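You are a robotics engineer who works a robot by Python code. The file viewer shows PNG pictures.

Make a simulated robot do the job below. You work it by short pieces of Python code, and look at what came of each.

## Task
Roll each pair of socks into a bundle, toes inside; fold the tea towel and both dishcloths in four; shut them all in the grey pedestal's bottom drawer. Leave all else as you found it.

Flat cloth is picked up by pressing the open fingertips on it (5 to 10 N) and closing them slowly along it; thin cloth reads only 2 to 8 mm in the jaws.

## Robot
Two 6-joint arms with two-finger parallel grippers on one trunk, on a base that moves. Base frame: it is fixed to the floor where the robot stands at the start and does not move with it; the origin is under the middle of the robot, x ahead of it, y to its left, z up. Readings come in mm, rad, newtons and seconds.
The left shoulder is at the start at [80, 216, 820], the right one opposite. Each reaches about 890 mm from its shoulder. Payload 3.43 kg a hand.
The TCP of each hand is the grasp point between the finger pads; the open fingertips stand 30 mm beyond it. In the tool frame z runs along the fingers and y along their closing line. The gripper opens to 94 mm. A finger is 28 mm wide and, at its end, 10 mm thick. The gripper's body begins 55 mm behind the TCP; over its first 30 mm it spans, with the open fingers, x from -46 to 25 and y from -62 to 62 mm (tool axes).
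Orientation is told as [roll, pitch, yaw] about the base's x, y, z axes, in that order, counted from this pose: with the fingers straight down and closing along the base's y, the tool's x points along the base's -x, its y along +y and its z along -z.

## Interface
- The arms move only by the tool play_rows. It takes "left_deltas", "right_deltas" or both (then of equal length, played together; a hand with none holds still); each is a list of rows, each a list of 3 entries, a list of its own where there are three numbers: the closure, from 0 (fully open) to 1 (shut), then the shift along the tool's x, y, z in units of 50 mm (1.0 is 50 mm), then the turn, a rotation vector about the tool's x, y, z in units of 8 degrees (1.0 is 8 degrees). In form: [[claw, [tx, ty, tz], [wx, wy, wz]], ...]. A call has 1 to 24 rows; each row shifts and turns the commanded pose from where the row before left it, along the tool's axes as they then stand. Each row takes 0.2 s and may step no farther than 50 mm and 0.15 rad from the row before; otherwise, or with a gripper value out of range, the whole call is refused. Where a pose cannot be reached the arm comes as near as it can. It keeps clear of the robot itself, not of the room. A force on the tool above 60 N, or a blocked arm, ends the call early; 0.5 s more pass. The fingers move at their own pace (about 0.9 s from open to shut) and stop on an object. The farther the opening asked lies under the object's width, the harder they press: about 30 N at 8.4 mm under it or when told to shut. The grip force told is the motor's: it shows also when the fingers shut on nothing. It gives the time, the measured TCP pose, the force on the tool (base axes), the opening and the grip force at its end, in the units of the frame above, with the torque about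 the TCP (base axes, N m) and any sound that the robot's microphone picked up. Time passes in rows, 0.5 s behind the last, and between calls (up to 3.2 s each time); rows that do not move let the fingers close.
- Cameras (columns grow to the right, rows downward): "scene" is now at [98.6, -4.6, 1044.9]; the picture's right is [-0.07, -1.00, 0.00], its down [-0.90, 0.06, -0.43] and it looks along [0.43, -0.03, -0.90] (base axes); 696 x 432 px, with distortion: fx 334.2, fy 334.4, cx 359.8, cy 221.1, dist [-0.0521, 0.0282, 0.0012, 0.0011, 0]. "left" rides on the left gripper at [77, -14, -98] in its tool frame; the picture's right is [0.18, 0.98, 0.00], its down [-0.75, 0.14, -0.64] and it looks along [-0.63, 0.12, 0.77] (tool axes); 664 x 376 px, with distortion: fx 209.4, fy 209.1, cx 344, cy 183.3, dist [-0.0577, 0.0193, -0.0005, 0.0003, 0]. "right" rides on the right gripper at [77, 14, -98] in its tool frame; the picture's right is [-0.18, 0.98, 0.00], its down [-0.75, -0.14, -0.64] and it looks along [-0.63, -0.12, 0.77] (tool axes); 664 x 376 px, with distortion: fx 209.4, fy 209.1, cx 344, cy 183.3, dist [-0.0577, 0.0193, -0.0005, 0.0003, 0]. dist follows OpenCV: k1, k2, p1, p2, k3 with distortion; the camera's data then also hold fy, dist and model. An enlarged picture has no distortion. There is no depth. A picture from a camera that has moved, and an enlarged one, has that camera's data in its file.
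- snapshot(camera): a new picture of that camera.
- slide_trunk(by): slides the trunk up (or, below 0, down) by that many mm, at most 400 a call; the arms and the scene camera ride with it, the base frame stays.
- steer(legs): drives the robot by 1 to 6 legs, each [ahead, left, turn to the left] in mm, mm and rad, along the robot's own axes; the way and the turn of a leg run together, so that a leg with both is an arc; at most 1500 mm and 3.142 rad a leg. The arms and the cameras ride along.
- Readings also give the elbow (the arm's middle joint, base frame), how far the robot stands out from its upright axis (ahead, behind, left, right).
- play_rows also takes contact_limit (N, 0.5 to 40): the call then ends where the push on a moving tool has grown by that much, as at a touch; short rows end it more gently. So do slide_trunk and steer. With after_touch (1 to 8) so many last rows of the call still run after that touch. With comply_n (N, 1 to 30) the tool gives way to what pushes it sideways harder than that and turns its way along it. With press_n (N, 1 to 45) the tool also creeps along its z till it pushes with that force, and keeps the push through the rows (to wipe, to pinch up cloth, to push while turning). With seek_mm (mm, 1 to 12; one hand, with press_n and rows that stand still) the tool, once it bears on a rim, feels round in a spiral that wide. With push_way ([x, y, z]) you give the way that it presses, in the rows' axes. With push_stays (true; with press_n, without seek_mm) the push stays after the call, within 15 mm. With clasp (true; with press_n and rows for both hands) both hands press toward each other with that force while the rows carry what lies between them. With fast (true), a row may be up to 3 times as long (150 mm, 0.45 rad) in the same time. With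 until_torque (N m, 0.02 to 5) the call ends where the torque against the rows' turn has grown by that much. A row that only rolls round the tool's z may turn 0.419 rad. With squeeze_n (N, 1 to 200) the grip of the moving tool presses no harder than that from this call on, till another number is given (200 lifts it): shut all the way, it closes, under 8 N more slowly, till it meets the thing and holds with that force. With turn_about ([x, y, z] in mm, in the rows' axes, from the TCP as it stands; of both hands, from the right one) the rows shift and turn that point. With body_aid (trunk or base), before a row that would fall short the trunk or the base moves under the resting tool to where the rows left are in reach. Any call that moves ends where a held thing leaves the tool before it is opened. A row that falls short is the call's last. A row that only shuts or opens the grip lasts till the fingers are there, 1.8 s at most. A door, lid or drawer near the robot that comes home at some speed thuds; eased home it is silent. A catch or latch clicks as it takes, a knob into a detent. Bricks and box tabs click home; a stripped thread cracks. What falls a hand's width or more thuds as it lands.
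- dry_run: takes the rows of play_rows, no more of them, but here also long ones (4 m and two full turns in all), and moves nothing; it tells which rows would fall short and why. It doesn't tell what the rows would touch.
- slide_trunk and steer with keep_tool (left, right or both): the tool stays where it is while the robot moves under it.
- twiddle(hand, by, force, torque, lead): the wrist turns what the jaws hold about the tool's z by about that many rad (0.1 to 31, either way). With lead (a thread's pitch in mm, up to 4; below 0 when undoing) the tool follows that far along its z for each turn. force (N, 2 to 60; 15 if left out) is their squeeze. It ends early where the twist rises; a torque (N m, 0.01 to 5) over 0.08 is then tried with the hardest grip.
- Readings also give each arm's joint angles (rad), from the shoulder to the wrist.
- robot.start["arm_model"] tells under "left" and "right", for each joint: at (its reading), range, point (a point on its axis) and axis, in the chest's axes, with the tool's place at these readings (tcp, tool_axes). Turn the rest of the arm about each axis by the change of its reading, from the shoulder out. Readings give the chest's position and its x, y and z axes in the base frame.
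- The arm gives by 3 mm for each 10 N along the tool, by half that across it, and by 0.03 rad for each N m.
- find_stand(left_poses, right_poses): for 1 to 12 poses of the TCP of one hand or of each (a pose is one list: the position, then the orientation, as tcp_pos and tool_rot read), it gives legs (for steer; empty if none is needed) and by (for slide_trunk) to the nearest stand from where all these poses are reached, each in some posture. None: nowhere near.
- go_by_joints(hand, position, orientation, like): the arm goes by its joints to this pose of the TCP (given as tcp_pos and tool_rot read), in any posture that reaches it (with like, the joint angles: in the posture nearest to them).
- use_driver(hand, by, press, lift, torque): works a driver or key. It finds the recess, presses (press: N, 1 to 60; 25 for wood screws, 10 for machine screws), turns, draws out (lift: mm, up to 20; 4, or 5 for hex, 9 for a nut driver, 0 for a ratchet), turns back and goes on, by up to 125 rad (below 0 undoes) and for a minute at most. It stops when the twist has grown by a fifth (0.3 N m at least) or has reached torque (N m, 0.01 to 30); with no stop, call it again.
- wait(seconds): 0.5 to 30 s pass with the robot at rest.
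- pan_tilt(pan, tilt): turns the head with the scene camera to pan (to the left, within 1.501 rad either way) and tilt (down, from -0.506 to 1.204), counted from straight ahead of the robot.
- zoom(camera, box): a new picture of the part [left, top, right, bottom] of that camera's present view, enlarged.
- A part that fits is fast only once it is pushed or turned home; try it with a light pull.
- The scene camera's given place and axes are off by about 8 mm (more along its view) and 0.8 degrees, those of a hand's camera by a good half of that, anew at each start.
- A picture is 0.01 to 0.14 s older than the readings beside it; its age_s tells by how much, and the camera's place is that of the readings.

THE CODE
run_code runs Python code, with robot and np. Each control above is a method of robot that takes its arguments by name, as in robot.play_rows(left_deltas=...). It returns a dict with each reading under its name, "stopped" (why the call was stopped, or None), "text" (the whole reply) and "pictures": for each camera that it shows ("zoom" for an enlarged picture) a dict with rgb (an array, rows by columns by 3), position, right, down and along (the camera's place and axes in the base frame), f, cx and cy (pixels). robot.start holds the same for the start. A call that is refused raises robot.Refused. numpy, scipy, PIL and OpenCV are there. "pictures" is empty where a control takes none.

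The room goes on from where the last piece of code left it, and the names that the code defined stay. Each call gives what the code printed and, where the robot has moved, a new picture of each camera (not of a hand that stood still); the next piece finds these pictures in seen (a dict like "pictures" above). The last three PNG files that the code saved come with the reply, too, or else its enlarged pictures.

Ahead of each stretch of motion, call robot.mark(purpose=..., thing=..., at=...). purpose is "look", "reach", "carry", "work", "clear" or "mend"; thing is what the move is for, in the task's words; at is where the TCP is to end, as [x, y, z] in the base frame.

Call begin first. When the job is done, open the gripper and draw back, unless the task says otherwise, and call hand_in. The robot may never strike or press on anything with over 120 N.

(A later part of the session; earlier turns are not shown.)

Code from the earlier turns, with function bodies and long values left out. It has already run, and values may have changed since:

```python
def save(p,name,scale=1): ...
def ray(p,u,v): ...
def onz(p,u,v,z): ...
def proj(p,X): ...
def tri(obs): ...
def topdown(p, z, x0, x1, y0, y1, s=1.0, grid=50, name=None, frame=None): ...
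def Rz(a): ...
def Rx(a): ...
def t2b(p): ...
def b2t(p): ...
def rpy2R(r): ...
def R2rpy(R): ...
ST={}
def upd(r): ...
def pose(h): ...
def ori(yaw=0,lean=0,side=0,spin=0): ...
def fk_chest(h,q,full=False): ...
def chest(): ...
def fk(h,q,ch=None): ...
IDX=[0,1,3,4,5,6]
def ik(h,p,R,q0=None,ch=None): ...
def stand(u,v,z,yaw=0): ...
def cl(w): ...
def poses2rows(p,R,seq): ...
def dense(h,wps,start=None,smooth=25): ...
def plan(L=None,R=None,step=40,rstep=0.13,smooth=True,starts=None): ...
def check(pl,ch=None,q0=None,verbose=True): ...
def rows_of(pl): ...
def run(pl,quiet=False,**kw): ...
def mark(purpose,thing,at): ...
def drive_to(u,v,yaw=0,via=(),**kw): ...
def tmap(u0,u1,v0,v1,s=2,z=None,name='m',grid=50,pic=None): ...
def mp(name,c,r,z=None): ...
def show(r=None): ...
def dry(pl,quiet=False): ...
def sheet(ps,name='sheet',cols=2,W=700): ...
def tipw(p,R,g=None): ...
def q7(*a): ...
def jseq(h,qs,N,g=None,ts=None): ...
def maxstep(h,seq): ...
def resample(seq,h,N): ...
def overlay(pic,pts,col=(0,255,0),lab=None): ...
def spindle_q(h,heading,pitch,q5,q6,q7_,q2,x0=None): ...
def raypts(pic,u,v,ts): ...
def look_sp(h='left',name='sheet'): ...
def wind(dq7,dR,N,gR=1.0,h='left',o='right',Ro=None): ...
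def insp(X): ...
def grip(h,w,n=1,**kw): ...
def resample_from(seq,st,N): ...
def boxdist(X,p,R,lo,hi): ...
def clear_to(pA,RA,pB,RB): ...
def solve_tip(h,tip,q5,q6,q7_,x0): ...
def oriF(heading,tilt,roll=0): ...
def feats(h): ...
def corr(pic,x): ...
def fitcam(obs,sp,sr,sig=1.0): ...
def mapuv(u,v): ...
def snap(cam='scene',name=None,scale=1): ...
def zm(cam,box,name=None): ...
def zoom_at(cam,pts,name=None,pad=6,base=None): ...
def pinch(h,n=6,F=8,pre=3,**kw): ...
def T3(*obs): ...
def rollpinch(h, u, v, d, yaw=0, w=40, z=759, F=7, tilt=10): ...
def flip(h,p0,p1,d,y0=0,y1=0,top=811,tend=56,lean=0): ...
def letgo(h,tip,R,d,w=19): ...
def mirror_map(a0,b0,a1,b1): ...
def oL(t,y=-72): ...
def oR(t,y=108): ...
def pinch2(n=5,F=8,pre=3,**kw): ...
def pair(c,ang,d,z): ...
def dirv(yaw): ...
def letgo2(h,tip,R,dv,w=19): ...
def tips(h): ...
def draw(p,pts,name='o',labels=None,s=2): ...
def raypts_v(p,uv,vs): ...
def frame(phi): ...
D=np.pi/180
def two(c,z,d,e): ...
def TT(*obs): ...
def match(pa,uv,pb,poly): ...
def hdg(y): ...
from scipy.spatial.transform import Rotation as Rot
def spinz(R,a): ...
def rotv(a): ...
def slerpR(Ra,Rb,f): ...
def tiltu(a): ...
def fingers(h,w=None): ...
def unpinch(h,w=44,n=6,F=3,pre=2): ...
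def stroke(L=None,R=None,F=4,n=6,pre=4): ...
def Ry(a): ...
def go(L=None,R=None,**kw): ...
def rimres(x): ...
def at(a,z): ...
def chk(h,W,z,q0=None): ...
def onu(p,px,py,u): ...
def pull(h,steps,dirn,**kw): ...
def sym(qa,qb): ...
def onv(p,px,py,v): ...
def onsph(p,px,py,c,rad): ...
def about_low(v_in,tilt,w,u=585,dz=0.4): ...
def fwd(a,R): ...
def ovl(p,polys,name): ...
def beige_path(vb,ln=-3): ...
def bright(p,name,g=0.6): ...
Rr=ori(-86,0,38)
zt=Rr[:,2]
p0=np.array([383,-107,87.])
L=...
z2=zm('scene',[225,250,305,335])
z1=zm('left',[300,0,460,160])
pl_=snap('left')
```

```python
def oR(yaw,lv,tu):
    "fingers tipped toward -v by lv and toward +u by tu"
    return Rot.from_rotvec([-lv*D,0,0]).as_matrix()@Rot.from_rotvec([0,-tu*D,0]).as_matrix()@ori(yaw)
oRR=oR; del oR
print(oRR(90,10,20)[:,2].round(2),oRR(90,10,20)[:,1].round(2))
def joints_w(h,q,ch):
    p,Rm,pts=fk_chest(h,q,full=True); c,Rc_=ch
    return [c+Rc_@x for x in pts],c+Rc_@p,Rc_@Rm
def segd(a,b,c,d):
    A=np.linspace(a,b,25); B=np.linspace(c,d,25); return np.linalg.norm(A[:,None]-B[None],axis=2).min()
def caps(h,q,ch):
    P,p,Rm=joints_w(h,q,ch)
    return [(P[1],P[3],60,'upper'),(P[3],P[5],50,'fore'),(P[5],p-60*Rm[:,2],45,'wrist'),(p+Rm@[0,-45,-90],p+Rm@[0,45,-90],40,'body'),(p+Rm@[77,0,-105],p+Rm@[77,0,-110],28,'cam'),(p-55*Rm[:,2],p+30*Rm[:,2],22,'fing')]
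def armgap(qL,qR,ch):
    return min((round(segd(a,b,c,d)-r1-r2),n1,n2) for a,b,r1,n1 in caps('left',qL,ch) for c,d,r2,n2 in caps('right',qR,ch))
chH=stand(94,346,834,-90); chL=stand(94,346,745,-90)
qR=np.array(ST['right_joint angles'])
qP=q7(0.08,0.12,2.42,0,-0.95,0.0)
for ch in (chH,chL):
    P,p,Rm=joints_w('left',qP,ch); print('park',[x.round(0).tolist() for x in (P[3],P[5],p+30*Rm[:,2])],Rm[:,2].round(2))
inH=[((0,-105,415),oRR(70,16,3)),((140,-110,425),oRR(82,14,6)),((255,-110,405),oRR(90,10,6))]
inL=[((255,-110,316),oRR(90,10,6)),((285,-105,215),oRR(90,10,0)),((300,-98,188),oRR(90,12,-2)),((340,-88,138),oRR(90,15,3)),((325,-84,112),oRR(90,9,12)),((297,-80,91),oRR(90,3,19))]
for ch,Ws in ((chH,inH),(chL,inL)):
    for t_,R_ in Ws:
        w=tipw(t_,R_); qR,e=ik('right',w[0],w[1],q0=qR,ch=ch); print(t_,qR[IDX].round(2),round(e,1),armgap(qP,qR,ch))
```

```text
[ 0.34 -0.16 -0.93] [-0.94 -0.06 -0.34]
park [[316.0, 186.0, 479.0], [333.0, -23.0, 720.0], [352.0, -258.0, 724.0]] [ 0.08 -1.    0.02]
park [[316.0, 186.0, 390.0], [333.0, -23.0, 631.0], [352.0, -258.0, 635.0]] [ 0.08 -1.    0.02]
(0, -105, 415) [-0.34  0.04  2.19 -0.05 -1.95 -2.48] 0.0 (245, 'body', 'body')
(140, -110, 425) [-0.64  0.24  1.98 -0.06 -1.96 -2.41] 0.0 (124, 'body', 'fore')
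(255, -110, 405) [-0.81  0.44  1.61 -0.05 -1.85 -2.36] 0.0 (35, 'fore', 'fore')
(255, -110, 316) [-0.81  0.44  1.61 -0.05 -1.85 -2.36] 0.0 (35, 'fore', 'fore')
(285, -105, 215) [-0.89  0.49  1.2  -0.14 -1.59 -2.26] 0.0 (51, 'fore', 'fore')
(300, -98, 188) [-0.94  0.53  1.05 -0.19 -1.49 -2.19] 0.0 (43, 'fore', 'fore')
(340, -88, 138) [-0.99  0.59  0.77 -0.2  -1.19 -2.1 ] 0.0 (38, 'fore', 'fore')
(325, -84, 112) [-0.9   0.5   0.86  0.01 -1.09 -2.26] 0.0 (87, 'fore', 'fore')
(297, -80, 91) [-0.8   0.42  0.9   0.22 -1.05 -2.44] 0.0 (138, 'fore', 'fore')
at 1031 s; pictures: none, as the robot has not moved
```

```python
qL0=np.array(ST['left_joint angles']); qR0=np.array(ST['right_joint angles'])
qP=q7(0.12,0.02,2.48,0,-1.12,0.0)
qM=q7(-0.02,0.03,2.05,-0.15,-1.45,0.05)
N=18
sL=jseq('left',[qL0,qM,qP,qP],N,g=cl(30),ts=[0,0.4,0.85,1.0]); print(maxstep('left',sL))
Rw=[tipw(t_,R_) for t_,R_ in inH]
sR=resample(plan(None,Rw,12,0.05,True)['right'],'right',N); print(maxstep('right',sR))
pl={'left':sL,'right':sR}; check(pl); print(dry(pl,True))
qL,qR=qL0,qR0; ch=chest()
for a,b in zip(sL,sR):
    qL,_=ik('left',a[0],a[1],q0=qL,ch=ch); qR,_=ik('right',b[0],b[1],q0=qR,ch=ch)
    print((a[0]+30*a[1][:,2]).round(0),(b[0]+30*b[1][:,2]).round(0),armgap(qL,qR,ch))
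```

```text
(np.float64(33.6), np.float64(0.094))
(np.float64(20.5), np.float64(0.037))
left 18 rows; max err 0.0 at 0 min [-0.16  0.02  1.51 -0.38 -1.52  0.  ] max [ 0.12  0.06  2.48 -0.   -1.12  0.18] end [ 0.12  0.02  2.48 -0.   -1.12  0.  ]
right 18 rows; max err 0.0 at 17 min [-0.81 -0.01  1.61 -0.06 -1.96 -2.57] max [-0.09  0.44  2.2  -0.01 -1.85 -2.36] end [-0.81  0.44  1.61 -0.06 -1.85 -2.36]
every row is in reach
[ 332. -134.  222.] [-91. -97. 390.] (219, 'fore', 'body')
[ 330. -153.  247.] [-71. -99. 395.] (204, 'fore', 'body')
[ 329. -170.  274.] [ -51. -101.  401.] (191, 'fore', 'body')
[ 329. -185.  303.] [ -31. -102.  406.] (178, 'fore', 'body')
[ 330. -197.  334.] [ -11. -104.  412.] (168, 'fore', 'body')
[ 331. -207.  367.] [   9. -105.  416.] (158, 'fore', 'body')
[ 333. -215.  401.] [  30. -106.  417.] (141, 'body', 'body')
[ 336. -224.  431.] [  51. -107.  419.] (123, 'body', 'body')
[ 340. -232.  460.] [  71. -108.  420.] (107, 'body', 'body')
[ 345. -237.  490.] [  92. -108.  422.] (94, 'body', 'body')
[ 349. -241.  521.] [ 113. -109.  423.] (83, 'body', 'body')
[ 354. -241.  553.] [ 133. -110.  424.] (75, 'body', 'body')
[ 358. -240.  585.] [ 154. -110.  423.] (72, 'body', 'body')
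[ 362. -236.  618.] [ 174. -110.  419.] (75, 'body', 'body')
[ 366. -229.  651.] [ 194. -110.  416.] (63, 'body', 'fore')
[ 367. -226.  660.] [ 215. -110.  412.] (46, 'body', 'fore')
[ 367. -226.  660.] [ 235. -110.  409.] (29, 'body', 'fore')
[ 367. -226.  660.] [ 255. -110.  405.] (12, 'body', 'fore')
at 1031 s; pictures: scene
```

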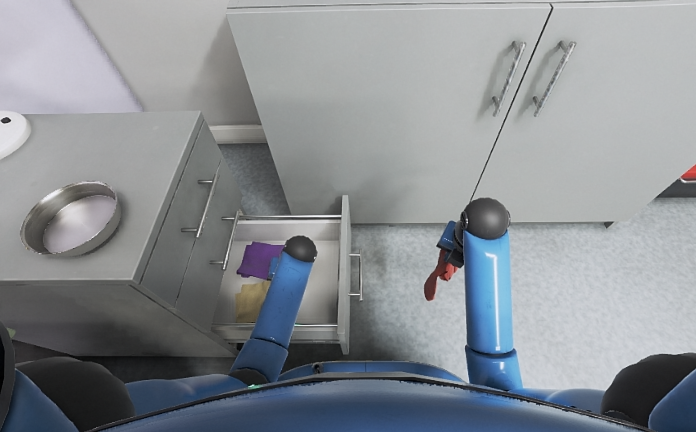

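```python
mark('carry','red socks',(232,-107,345))
inH=[((0,-105,418),oRR(70,16,3)),((140,-110,428),oRR(82,14,6)),((236,-112,408),oRR(90,11,5))]
Rw=[tipw(t_,R_) for t_,R_ in inH]
sR=resample(plan(None,Rw,12,0.05,True)['right'],'right',N)
pl={'left':sL,'right':sR}; t=dry(pl,True); assert 'short' not in t
r=run(pl,False)
r=upd(robot.slide_trunk(by=745-chest()[0][2])); print(r['stopped'],chest()[0],tips('left'),tips('right'),ST['right_grip_width'])
z2=zm('scene',[215,205,375,345]); bright(z2,'z2')
z1=zm('right',[230,0,450,200]); bright(z1,'z1')
```

```text
left p [ 364.1 -198.7  666.7] z [ 0.12 -0.97 -0.19] y [ 0.99  0.12 -0.  ] F [ 0.8  1.7 -0.5] w 30.3 g 0.1 q [ 0.12  0.03  2.48 -0.   -1.13  0.  ]
right p [ 233.7 -106.1  437.1] z [ 0.09 -0.19 -0.98] y [-1.   -0.02 -0.09] F [0.6 0.4 1.6] w 9.6 g 25.6 q [-0.79  0.41  1.66 -0.08 -1.88 -2.39]
t 1035.3 chest [ 94. 346. 834.] hd -1.572
None [ 94.1   345.638 745.5  ] [ 367.896 -227.651  571.865] [ 235.451 -112.205  318.468] 9.6
at 1038 s; pictures: scene, right, left, z2.png, z1.png
```

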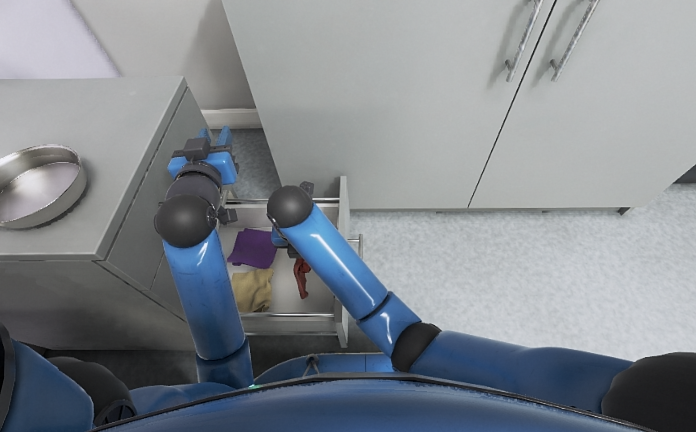

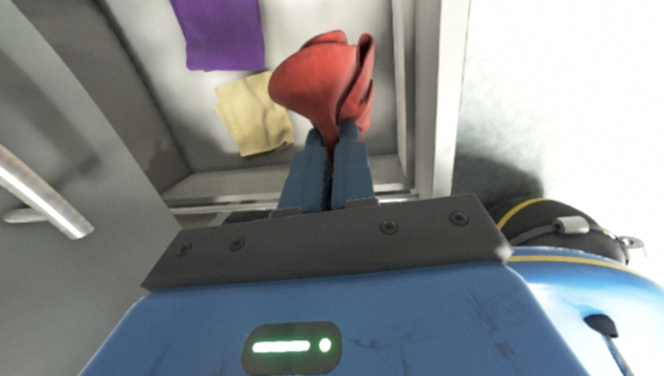

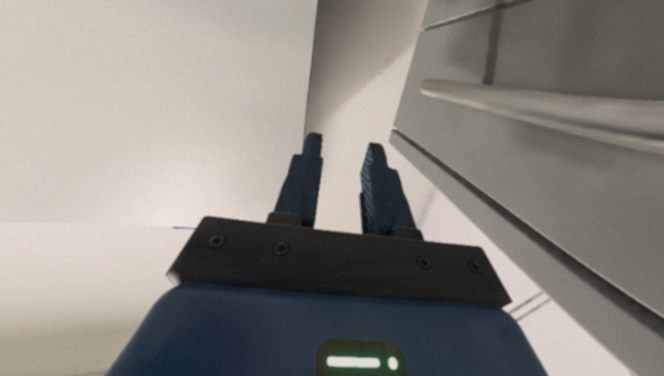

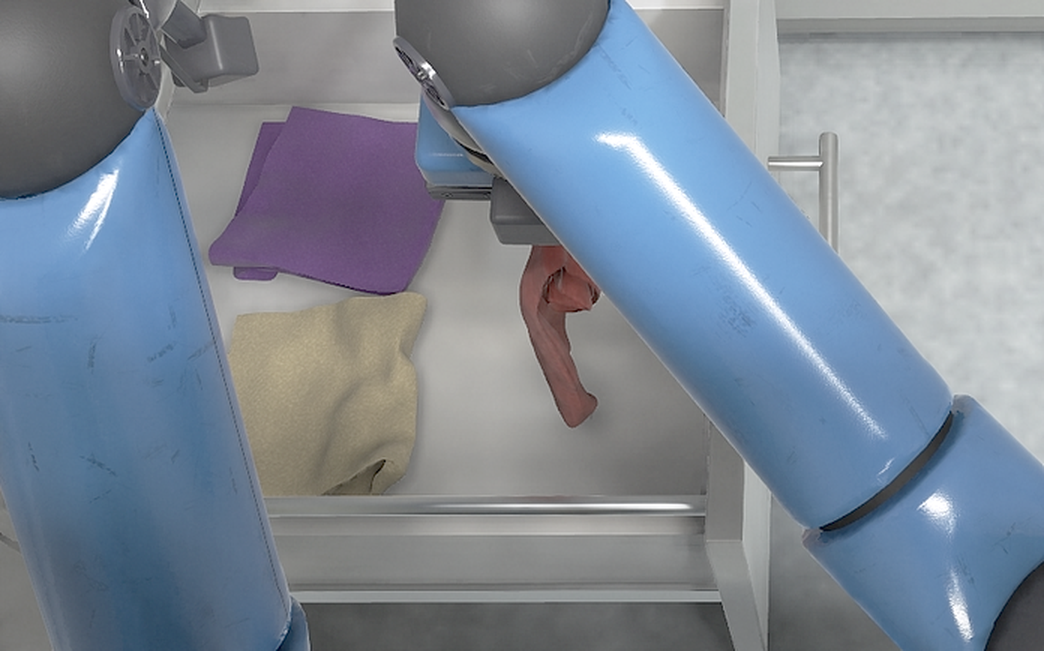

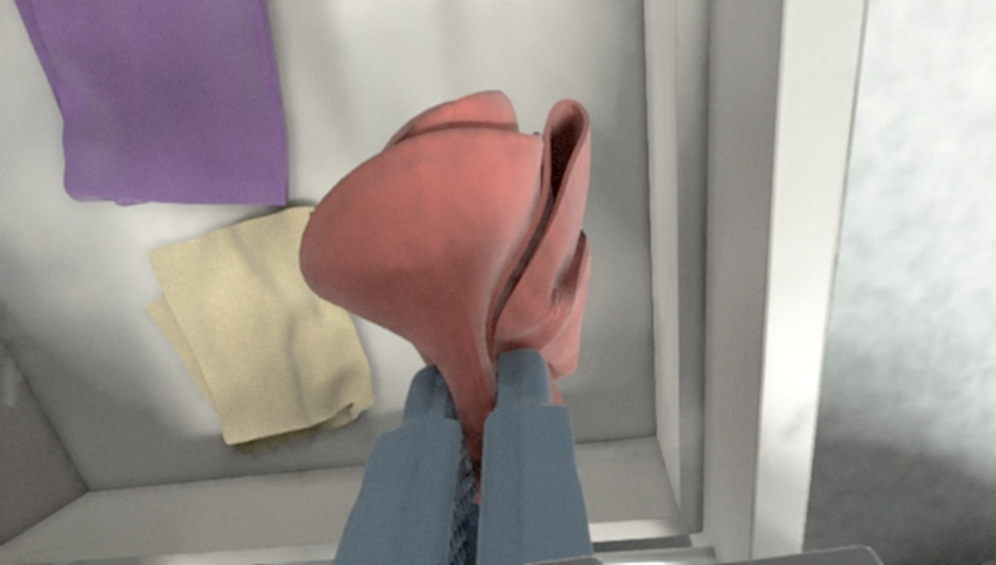

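```python
g=tips('right'); Rm=pose('right')[1]
for nm,(px,py) in [('tail end',(577,428)),('tail c2',(596,400)),('roll end',(590,310))]:
    print(nm)
    for z in (180,200,220,240,260,280):
        P=b2t(onz(z2,px/1.5,py/1.5,z)); print('  ',z,P.round(0),'tool',(Rm.T@(P-g)).round(0),round(np.linalg.norm(P-g)))
pl_=snap('left'); print(proj(pl_,t2b(np.array([[235,-60,200.],[300,-90,100]]))))
```

```text
tail end
   180 [243. -50. 180.] tool [-87.   3. 124.] 152
   200 [240. -43. 200.] tool [-91.   5. 103.] 137
   220 [236. -35. 220.] tool [-94.   7.  82.] 125
   240 [232. -28. 240.] tool [-98.   9.  60.] 115
   260 [229. -20. 260.] tool [-102.   10.   39.] 109
   280 [225. -13. 280.] tool [-105.   12.   18.] 107
tail c2
   180 [234. -66. 180.] tool [-72.  13. 127.] 146
   200 [231. -58. 200.] tool [-76.  14. 105.] 130
   220 [227. -50. 220.] tool [-79.  16.  84.] 117
   240 [224. -43. 240.] tool [-83.  17.  62.] 106
   260 [220. -35. 260.] tool [-87.  19.  41.] 98
   280 [217. -27. 280.] tool [-91.  21.  20.] 96
roll end
   180 [ 242. -121.  180.] tool [-18.   6. 138.] 139
   200 [ 238. -112.  200.] tool [-23.   8. 116.] 118
   220 [ 234. -102.  220.] tool [-29.  10.  94.] 99
   240 [231. -93. 240.] tool [-34.  11.  73.] 81
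   260 [227. -84. 260.] tool [-39.  13.  51.] 66
   280 [223. -75. 280.] tool [-44.  15.  29.] 55
[[379.208 450.974]
 [302.028 551.558]]
at 1039 s; pictures: none, as the robot has not moved
```

```python
mark('carry','red socks',(338,-90,165))
inL=[((255,-112,245),oRR(90,11,2)),((275,-110,196),oRR(90,11,-2)),((312,-104,168),oRR(90,14,-1)),((342,-96,138),oRR(90,16,3))]
Rw=[tipw(t_,R_) for t_,R_ in inL]
pl=plan(None,Rw,14,0.14,True); check(pl)
qL=np.array(ST['left_joint angles']); qR=np.array(ST['right_joint angles']); ch=chest(); gaps=[]
for b in pl['right']:
    qR,_=ik('right',b[0],b[1],q0=qR,ch=ch); gaps.append(armgap(qL,qR,ch)[0])
print(gaps); assert min(gaps)>10
r=go(None,Rw,step=14)
z2=zm('scene',[235,240,345,340]); bright(z2,'z2')
z1=zm('right',[230,0,450,200]); bright(z1,'z1')
```

```text
right 16 rows; max err 0.0 at 15 min [-0.99  0.41  0.73 -0.22 -1.84 -2.38] max [-0.8   0.62  1.63 -0.08 -1.15 -2.09] end [-0.99  0.62  0.73 -0.22 -1.15 -2.09]
[28, 31, 36, 38, 36, 35, 34, 35, 38, 41, 46, 51, 59, 58, 56, 54]
left p [ 364.4 -198.4  577. ] z [ 0.12 -0.97 -0.19] y [ 0.99  0.12 -0.  ] F [0.6 2.1 1.6] w 30.3 g 0.0 q [ 0.12  0.03  2.48 -0.   -1.13  0.  ]
right p [340.2 -86.7 165.9] z [ 0.05 -0.28 -0.96] y [-1.   -0.02 -0.05] F [-0.5 -0.5 -0.1] w 9.6 g 25.4 q [-0.99  0.61  0.73 -0.22 -1.15 -2.09]
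t 1043.0 chest [ 94. 346. 746.] hd -1.572
at 1043 s; pictures: scene, right, z2.png, z1.png
```

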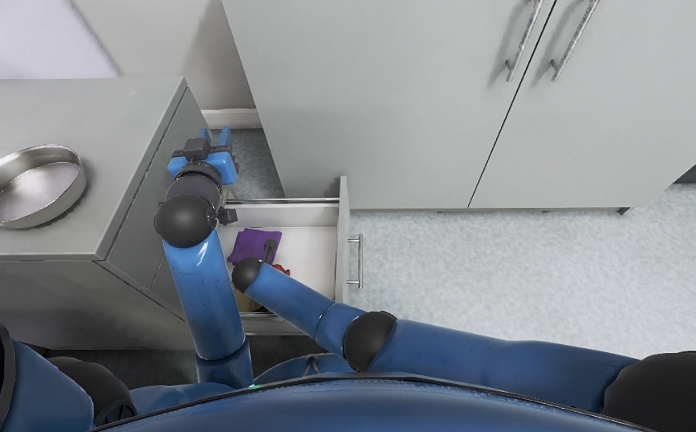

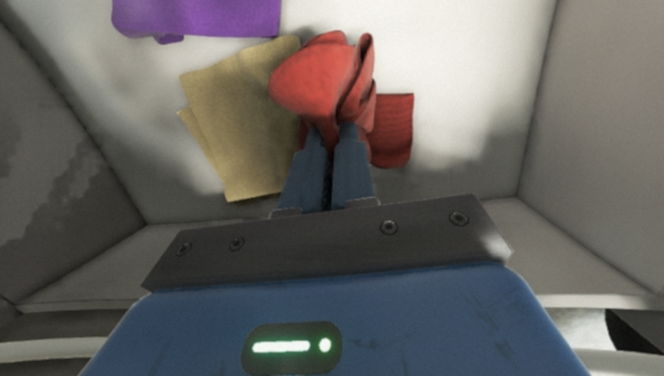

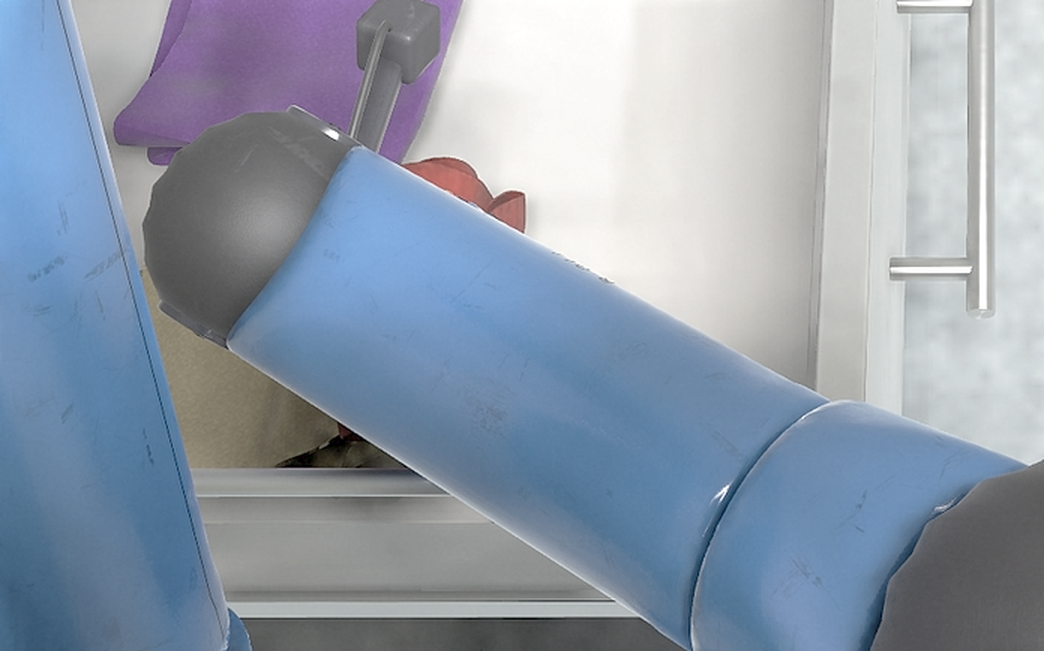

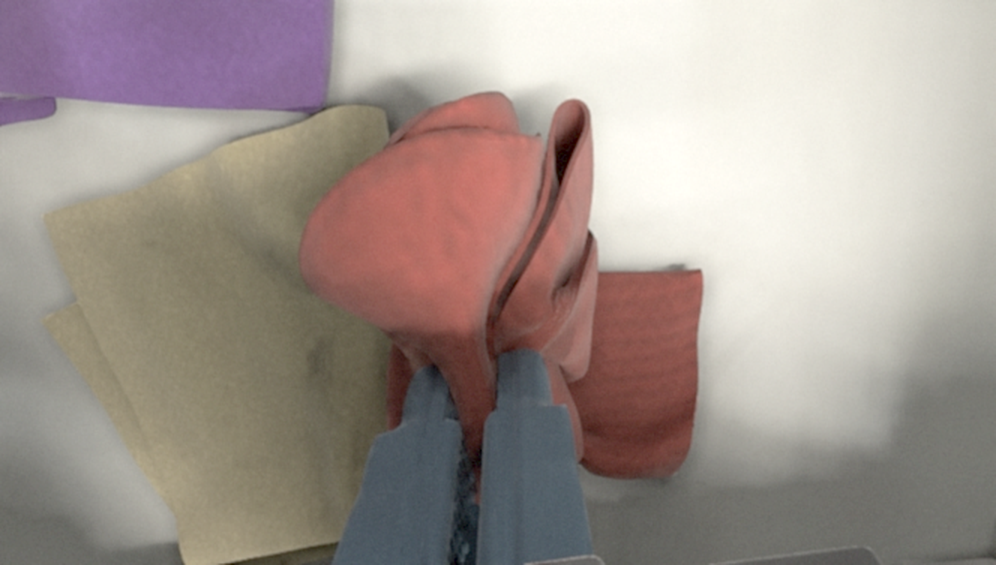

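```python
for px,py,z in [(703,270,76),(690,440,78),(650,477,78),(600,270,76),(390,380,80)]:
    print((px,py),b2t(onz(z1,px/1.5,py/1.5,z)).round(0))
print('cuff tip',TT((z1,572/1.5,100/1.5),(z2,523/1.5,192/1.5)))
print('roll far end',TT((z1,495/1.5,93/1.5),(z2,445/1.5,157/1.5)))
print(tips('right'))
```

```text
(703, 270) [ 277. -114.   76.]
(690, 440) [283. -60.  78.]
(650, 477) [298. -48.  78.]
(600, 270) [ 309. -119.   76.]
(390, 380) [384. -96.  80.]
cuff tip (array([ 311.774, -159.568,  111.562]), 1.7)
roll far end (array([ 326.787, -145.976,  180.812]), 1.7)
[341.713 -95.009 137.114]
at 1043 s; pictures: none, as the robot has not moved
```

```python
mark('carry','red socks',(285,-74,122))
inL=[((328,-87,122),oRR(90,10,10)),((308,-78,106),oRR(90,4,17)),((294,-74,95),oRR(90,0,20))]
Rw=[tipw(t_,R_) for t_,R_ in inL]
r=go(None,Rw,step=10)
z1=zm('right',[230,0,450,200]); bright(z1,'z1')
z2=zm('scene',[235,240,345,340]); bright(z2,'z2')
```

```text
left p [ 364.4 -198.4  577.1] z [ 0.12 -0.97 -0.19] y [ 0.99  0.12 -0.  ] F [0.5 2.1 1.6] w 30.3 g 0.1 q [ 0.12  0.03  2.48 -0.   -1.13  0.  ]
right p [283.4 -74.9 124.7] z [ 0.34  0.   -0.94] y [-0.94 -0.   -0.34] F [ 4.  -0.8  3.1] w 9.6 g 24.8 q [-0.78  0.41  0.92  0.28 -1.1  -2.47]
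t 1045.0 chest [ 94. 346. 746.] hd -1.57
at 1046 s; pictures: scene, right, z1.png, z2.png
```

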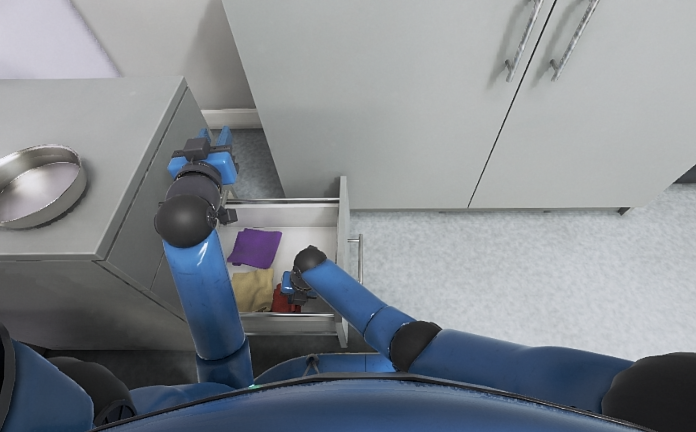

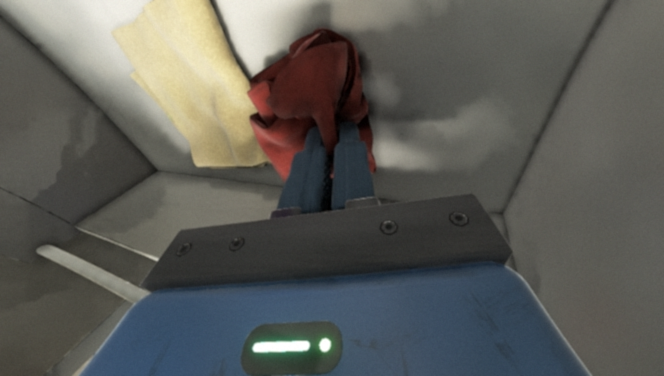

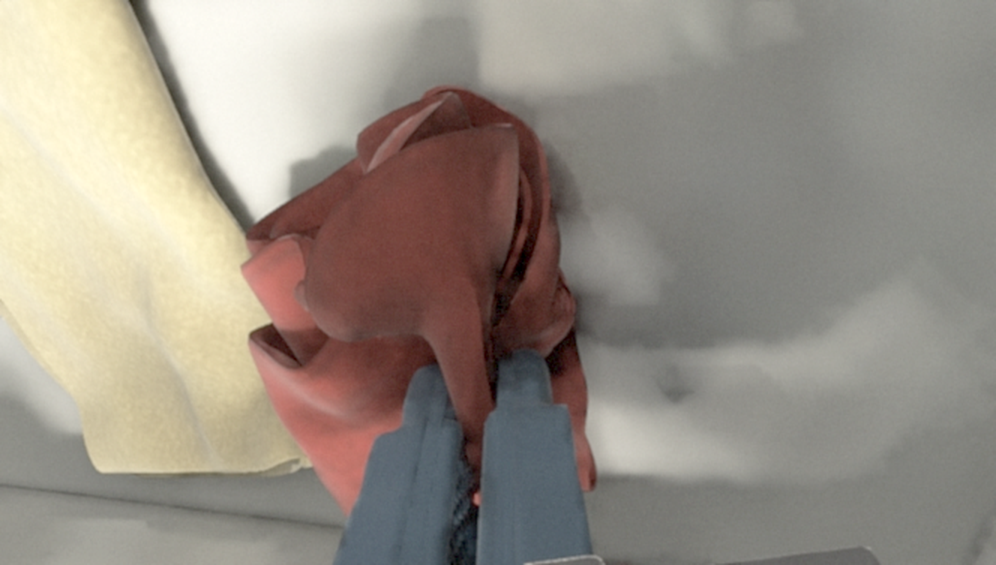

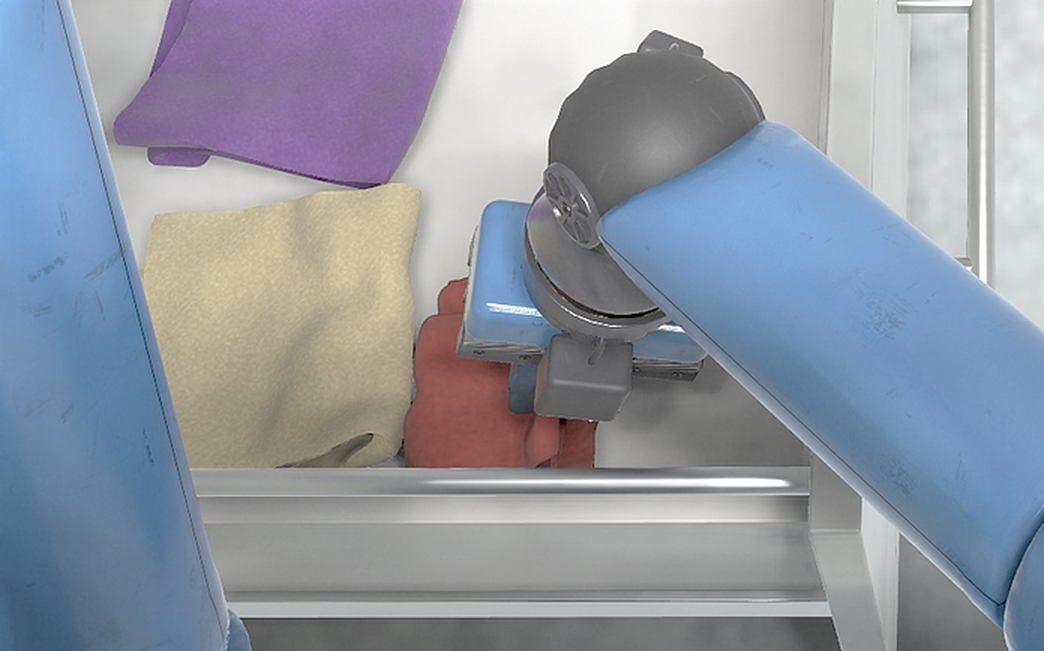

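```python
mark('clear','red socks',(270,-88,215))
Rw=[tipw((293,-74,97),oRR(90,0,20),cl(18)),tipw((291,-74,100),oRR(90,0,19),cl(28)),tipw((289,-74,103),oRR(90,0,18),cl(38)),tipw((287,-74,107),oRR(90,0,17),cl(46)),tipw((285,-74,113),oRR(90,0,16),cl(48))]
r=go(None,Rw,step=10,smooth=False,quiet=True)
Rw=[tipw((279,-76,140),oRR(90,1,13),cl(48)),tipw((275,-85,185),oRR(90,5,9),cl(48))]
r=go(None,Rw,step=18)
z1=zm('right',[230,10,430,190]); bright(z1,'z1')
z2=zm('scene',[245,255,325,330]); bright(z2,'z2')
```

```text
left p [ 364.4 -198.4  577. ] z [ 0.12 -0.97 -0.19] y [ 0.99  0.12 -0.  ] F [0.5 2.2 1.5] w 30.3 g 0.1 q [ 0.12  0.03  2.48 -0.   -1.13  0.  ]
right p [270.3 -82.3 214.3] z [ 0.15 -0.09 -0.98] y [-0.99 -0.02 -0.15] F [ 2.3  0.4 -1.7] w 47.5 g 0.0 q [-0.83  0.38  1.28  0.04 -1.49 -2.32]
t 1048.7 chest [ 94. 346. 746.] hd -1.572
at 1049 s; pictures: scene, right, z1.png, z2.png
```

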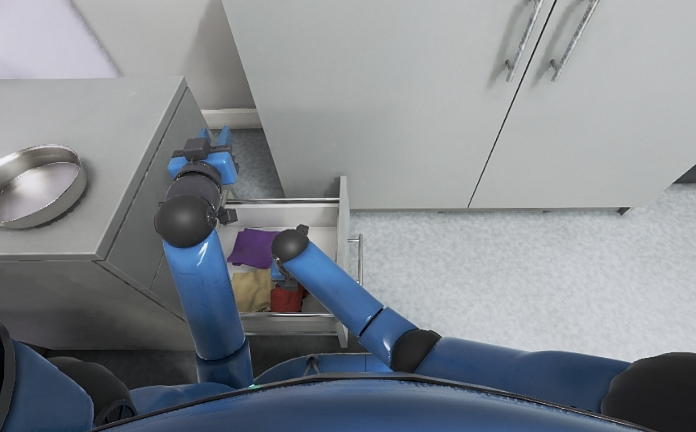

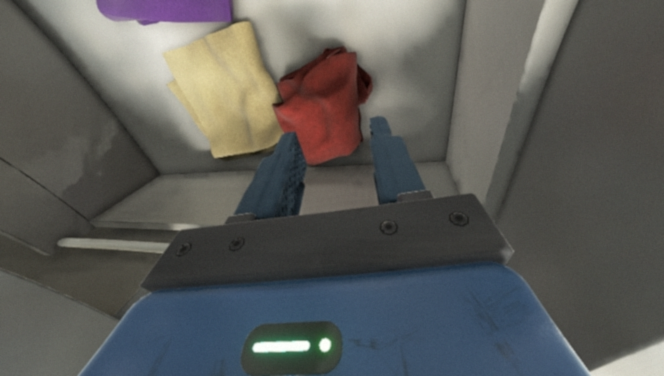

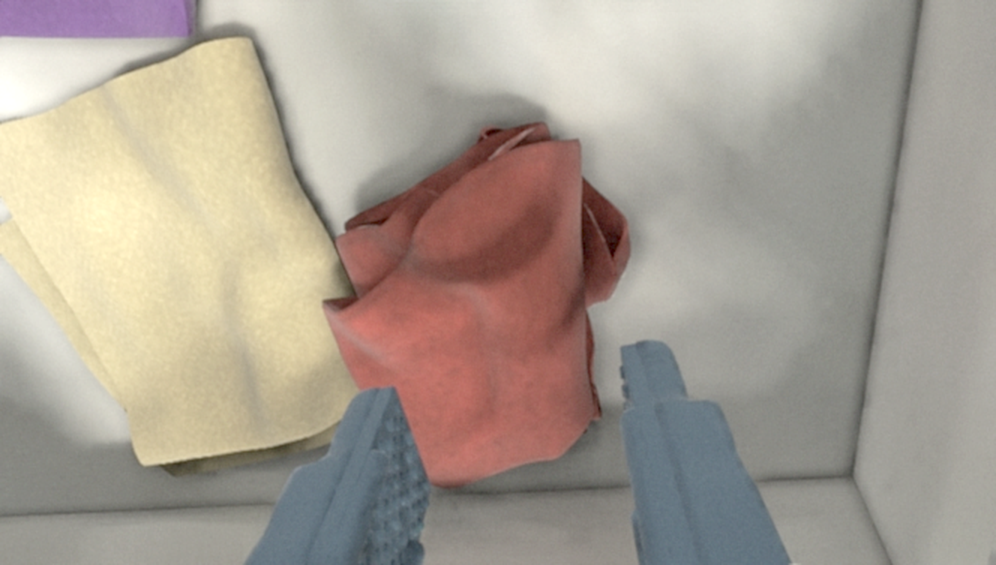

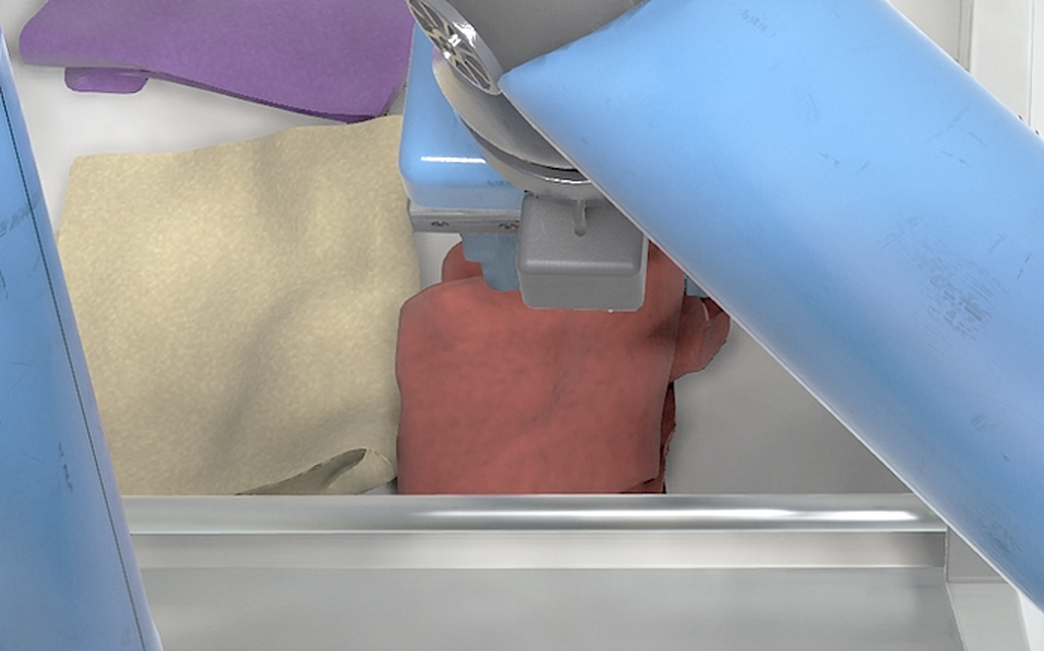

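```python
for nm,(px,py),z in [('front far',(580,140),105),('front mid',(585,330),100),('front near',(590,420),95),('cuff',(630,240),80),('rear far',(345,225),85),('rear mid',(323,300),100),('rear near',(435,485),100),('far end',(520,122),85)]:
    print(nm,b2t(onz(z1,px/1.5,py/1.5,z)).round(0))
mark('clear','red socks',(270,-82,904))
r=upd(robot.slide_trunk(by=400)); print(r['stopped'],chest()[0])
z2=zm('scene',[245,235,365,365]); bright(z2,'z2')
r=upd(robot.slide_trunk(by=1435-chest()[0][2])); print(r['stopped'],chest()[0],tips('left'),tips('right'))
```

```text
front far [ 264. -131.  105.]
front mid [271. -77. 100.]
front near [274. -42.  95.]
cuff [255. -99.  80.]
rear far [ 351. -118.   85.]
rear mid [361. -98. 100.]
rear near [341. -22. 100.]
far end [ 284. -137.   85.]
None [  94.064  345.441 1145.3  ]
None [  94.207  345.11  1434.8  ] [ 367.344 -228.687 1259.765] [275.326 -85.215 873.777]
at 1058 s; pictures: scene, right, left, z2.png
```

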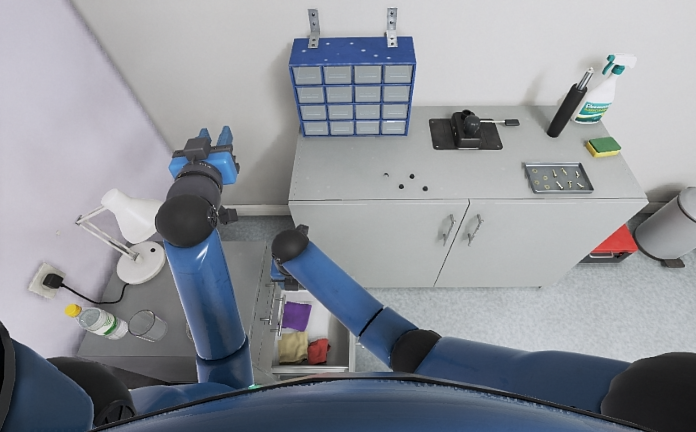

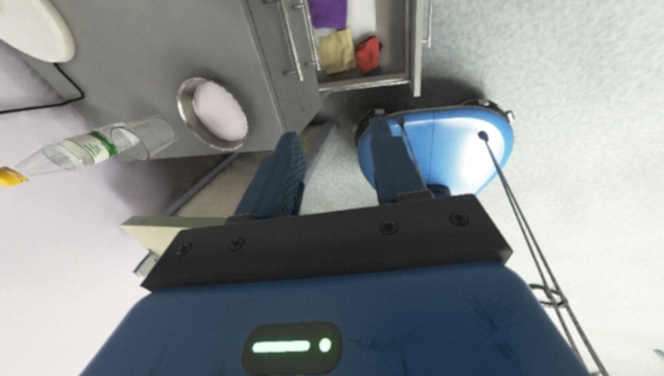

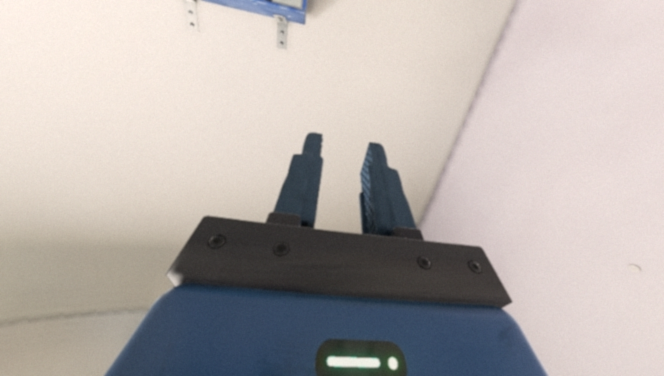

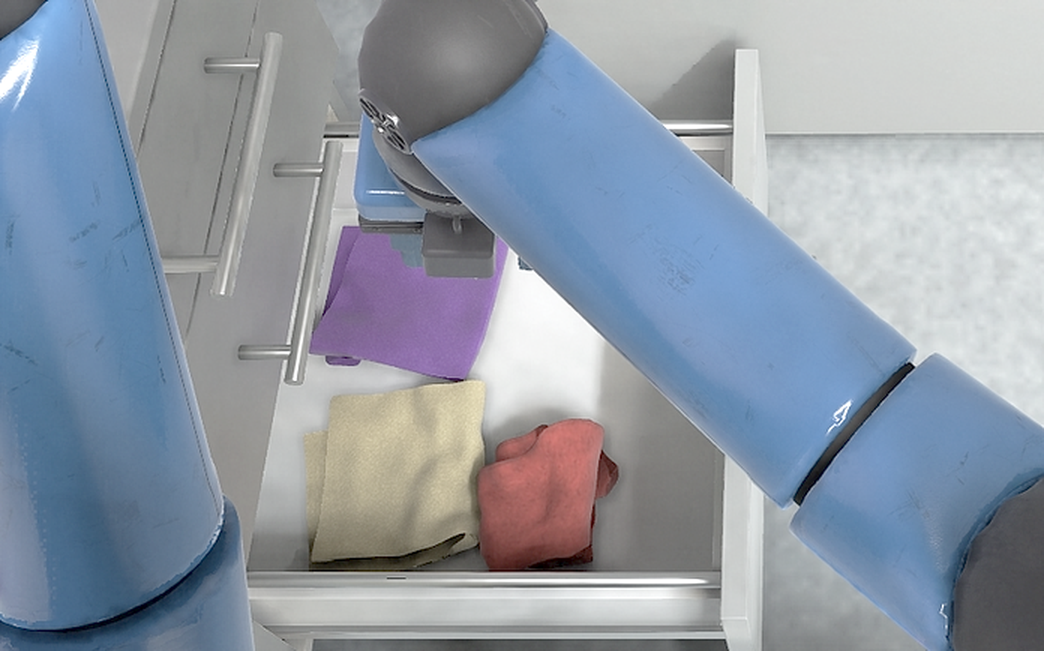

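```python
qL0=np.array(ST['left_joint angles']); qR0=np.array(ST['right_joint angles']); ch=chest()
wL=tipw((454,-55,935),ori(-90,0,8),cl(38)); wR=tipw((-121,-148,915),ori(70,0,0),cl(60))
qL1,e=ik('left',wL[0],wL[1],q0=q7(0.4,0,1.9,0,-1.8,-0.4),ch=ch); qR1,e2=ik('right',wR[0],wR[1],q0=qR0,ch=ch); print(qL1.round(2),e,qR1.round(2),e2)
N=14
sL=jseq('left',[qL0,qL1],N,g=cl(38)); sR=jseq('right',[qR0,qR1],N,g=cl(60)); print(maxstep('left',sL),maxstep('right',sR))
for i,(a,b) in enumerate(zip(sL,sR)):
    f_=(i+1)/N; print((a[0]+30*a[1][:,2]).round(0),(b[0]+30*b[1][:,2]).round(0),armgap(qL0+(qL1-qL0)*f_,qR0+(qR1-qR0)*f_,ch))
pl={'left':sL,'right':sR}; t=dry(pl,True); print(t)
```

```text
[ 0.34 -0.01  0.    2.   -0.14 -1.94 -0.39] 3.2160412497027835e-06 [-0.    0.18  0.    1.71  0.   -1.89 -2.79] 1.391822203292968e-05
(np.float64(28.4), np.float64(0.102)) (np.float64(32.6), np.float64(0.03))
[ 377. -229. 1230.] [ 247. -103.  876.] (90, 'cam', 'fore')
[ 387. -227. 1201.] [ 220. -119.  878.] (100, 'body', 'fore')
[ 397. -223. 1172.] [ 191. -132.  880.] (109, 'body', 'fore')
[ 406. -217. 1144.] [ 162. -144.  883.] (127, 'body', 'fore')
[ 415. -208. 1116.] [ 133. -154.  886.] (151, 'body', 'fore')
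[ 423. -197. 1090.] [ 103. -161.  889.] (180, 'body', 'fore')
[ 430. -184. 1065.] [  74. -166.  892.] (206, 'body', 'body')
[ 436. -169. 1041.] [  44. -170.  895.] (231, 'body', 'body')
[ 442. -153. 1019.] [  15. -171.  898.] (258, 'body', 'body')
[ 446. -135.  999.] [ -13. -170.  901.] (287, 'body', 'body')
[ 450. -117.  980.] [ -41. -167.  904.] (307, 'upper', 'upper')
[452. -97. 963.] [ -69. -163.  908.] (311, 'upper', 'upper')
[454. -76. 948.] [ -95. -156.  911.] (311, 'upper', 'upper')
[454. -55. 935.] [-121. -148.  915.] (311, 'upper', 'upper')
every row is in reach
at 1058 s; pictures: scene
```

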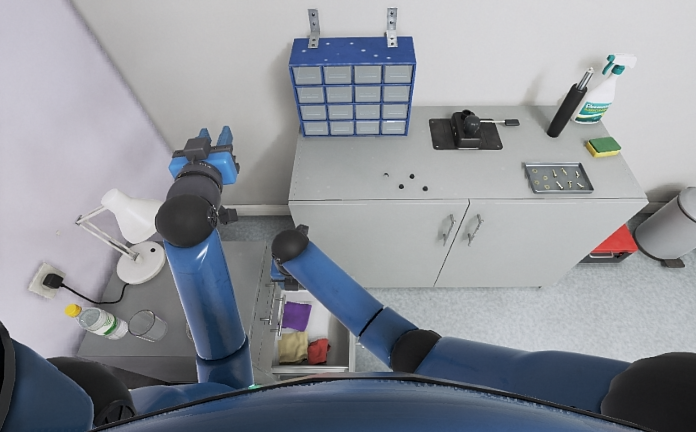

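```python
mark('reach','tea towel and grey socks',(597,796,965))
r=run(pl,True)
r=drive_to(197,440,0,via=[(122,425,-45)])
print(tips('left'),tips('right'),chest()[0], r.get('stopped'))
```

```text
left p [598.7 791.9 966.4] z [ 0.    0.14 -0.99] y [0.01 0.99 0.14] F [-0.9  1.7 -0.6] w 38.2 g 0.1 q [ 0.34 -0.01  2.   -0.14 -1.94 -0.4 ]
right p [685.3 219.3 945.2] z [-0.    0.01 -1.  ] y [-0.35 -0.94 -0.  ] F [-1.3  3.  -0.6] w 59.5 g 0.1 q [-0.    0.18  1.72  0.   -1.89 -2.79]
t 1066.9 chest [ 195.  439. 1435.] hd -0.007
[598.887 796.086 936.694] [685.339 219.509 915.2  ] [ 194.593  438.751 1434.8  ] None
at 1067 s; pictures: scene, right, left
```

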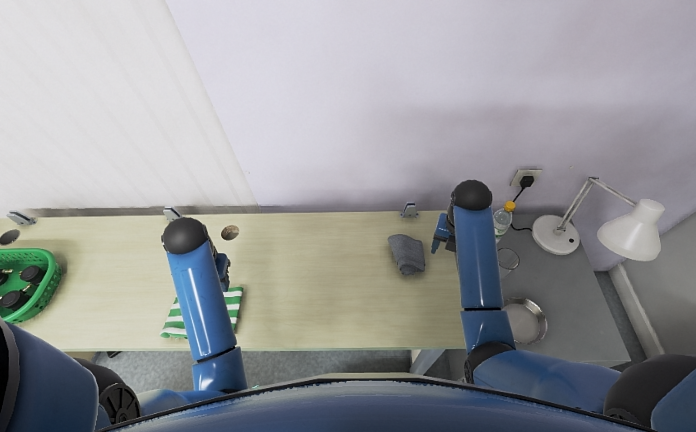

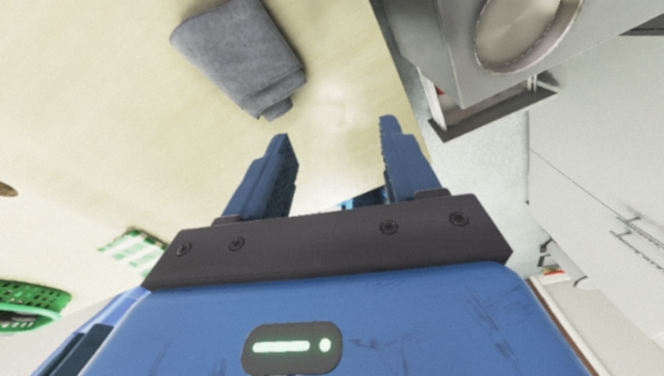

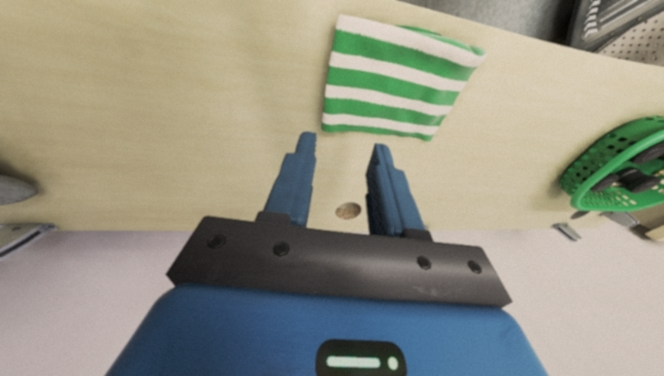

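```python
zG=zm('scene',[380,225,436,285]); bright(zG,'zG',0.8)
zR=zm('right',[160,0,320,130]); bright(zR,'zR',0.8)
zL=zm('left',[305,0,495,150]); bright(zL,'zL',0.9)
```

```text
at 1067 s; pictures: zG.png, zR.png, zL.png
```

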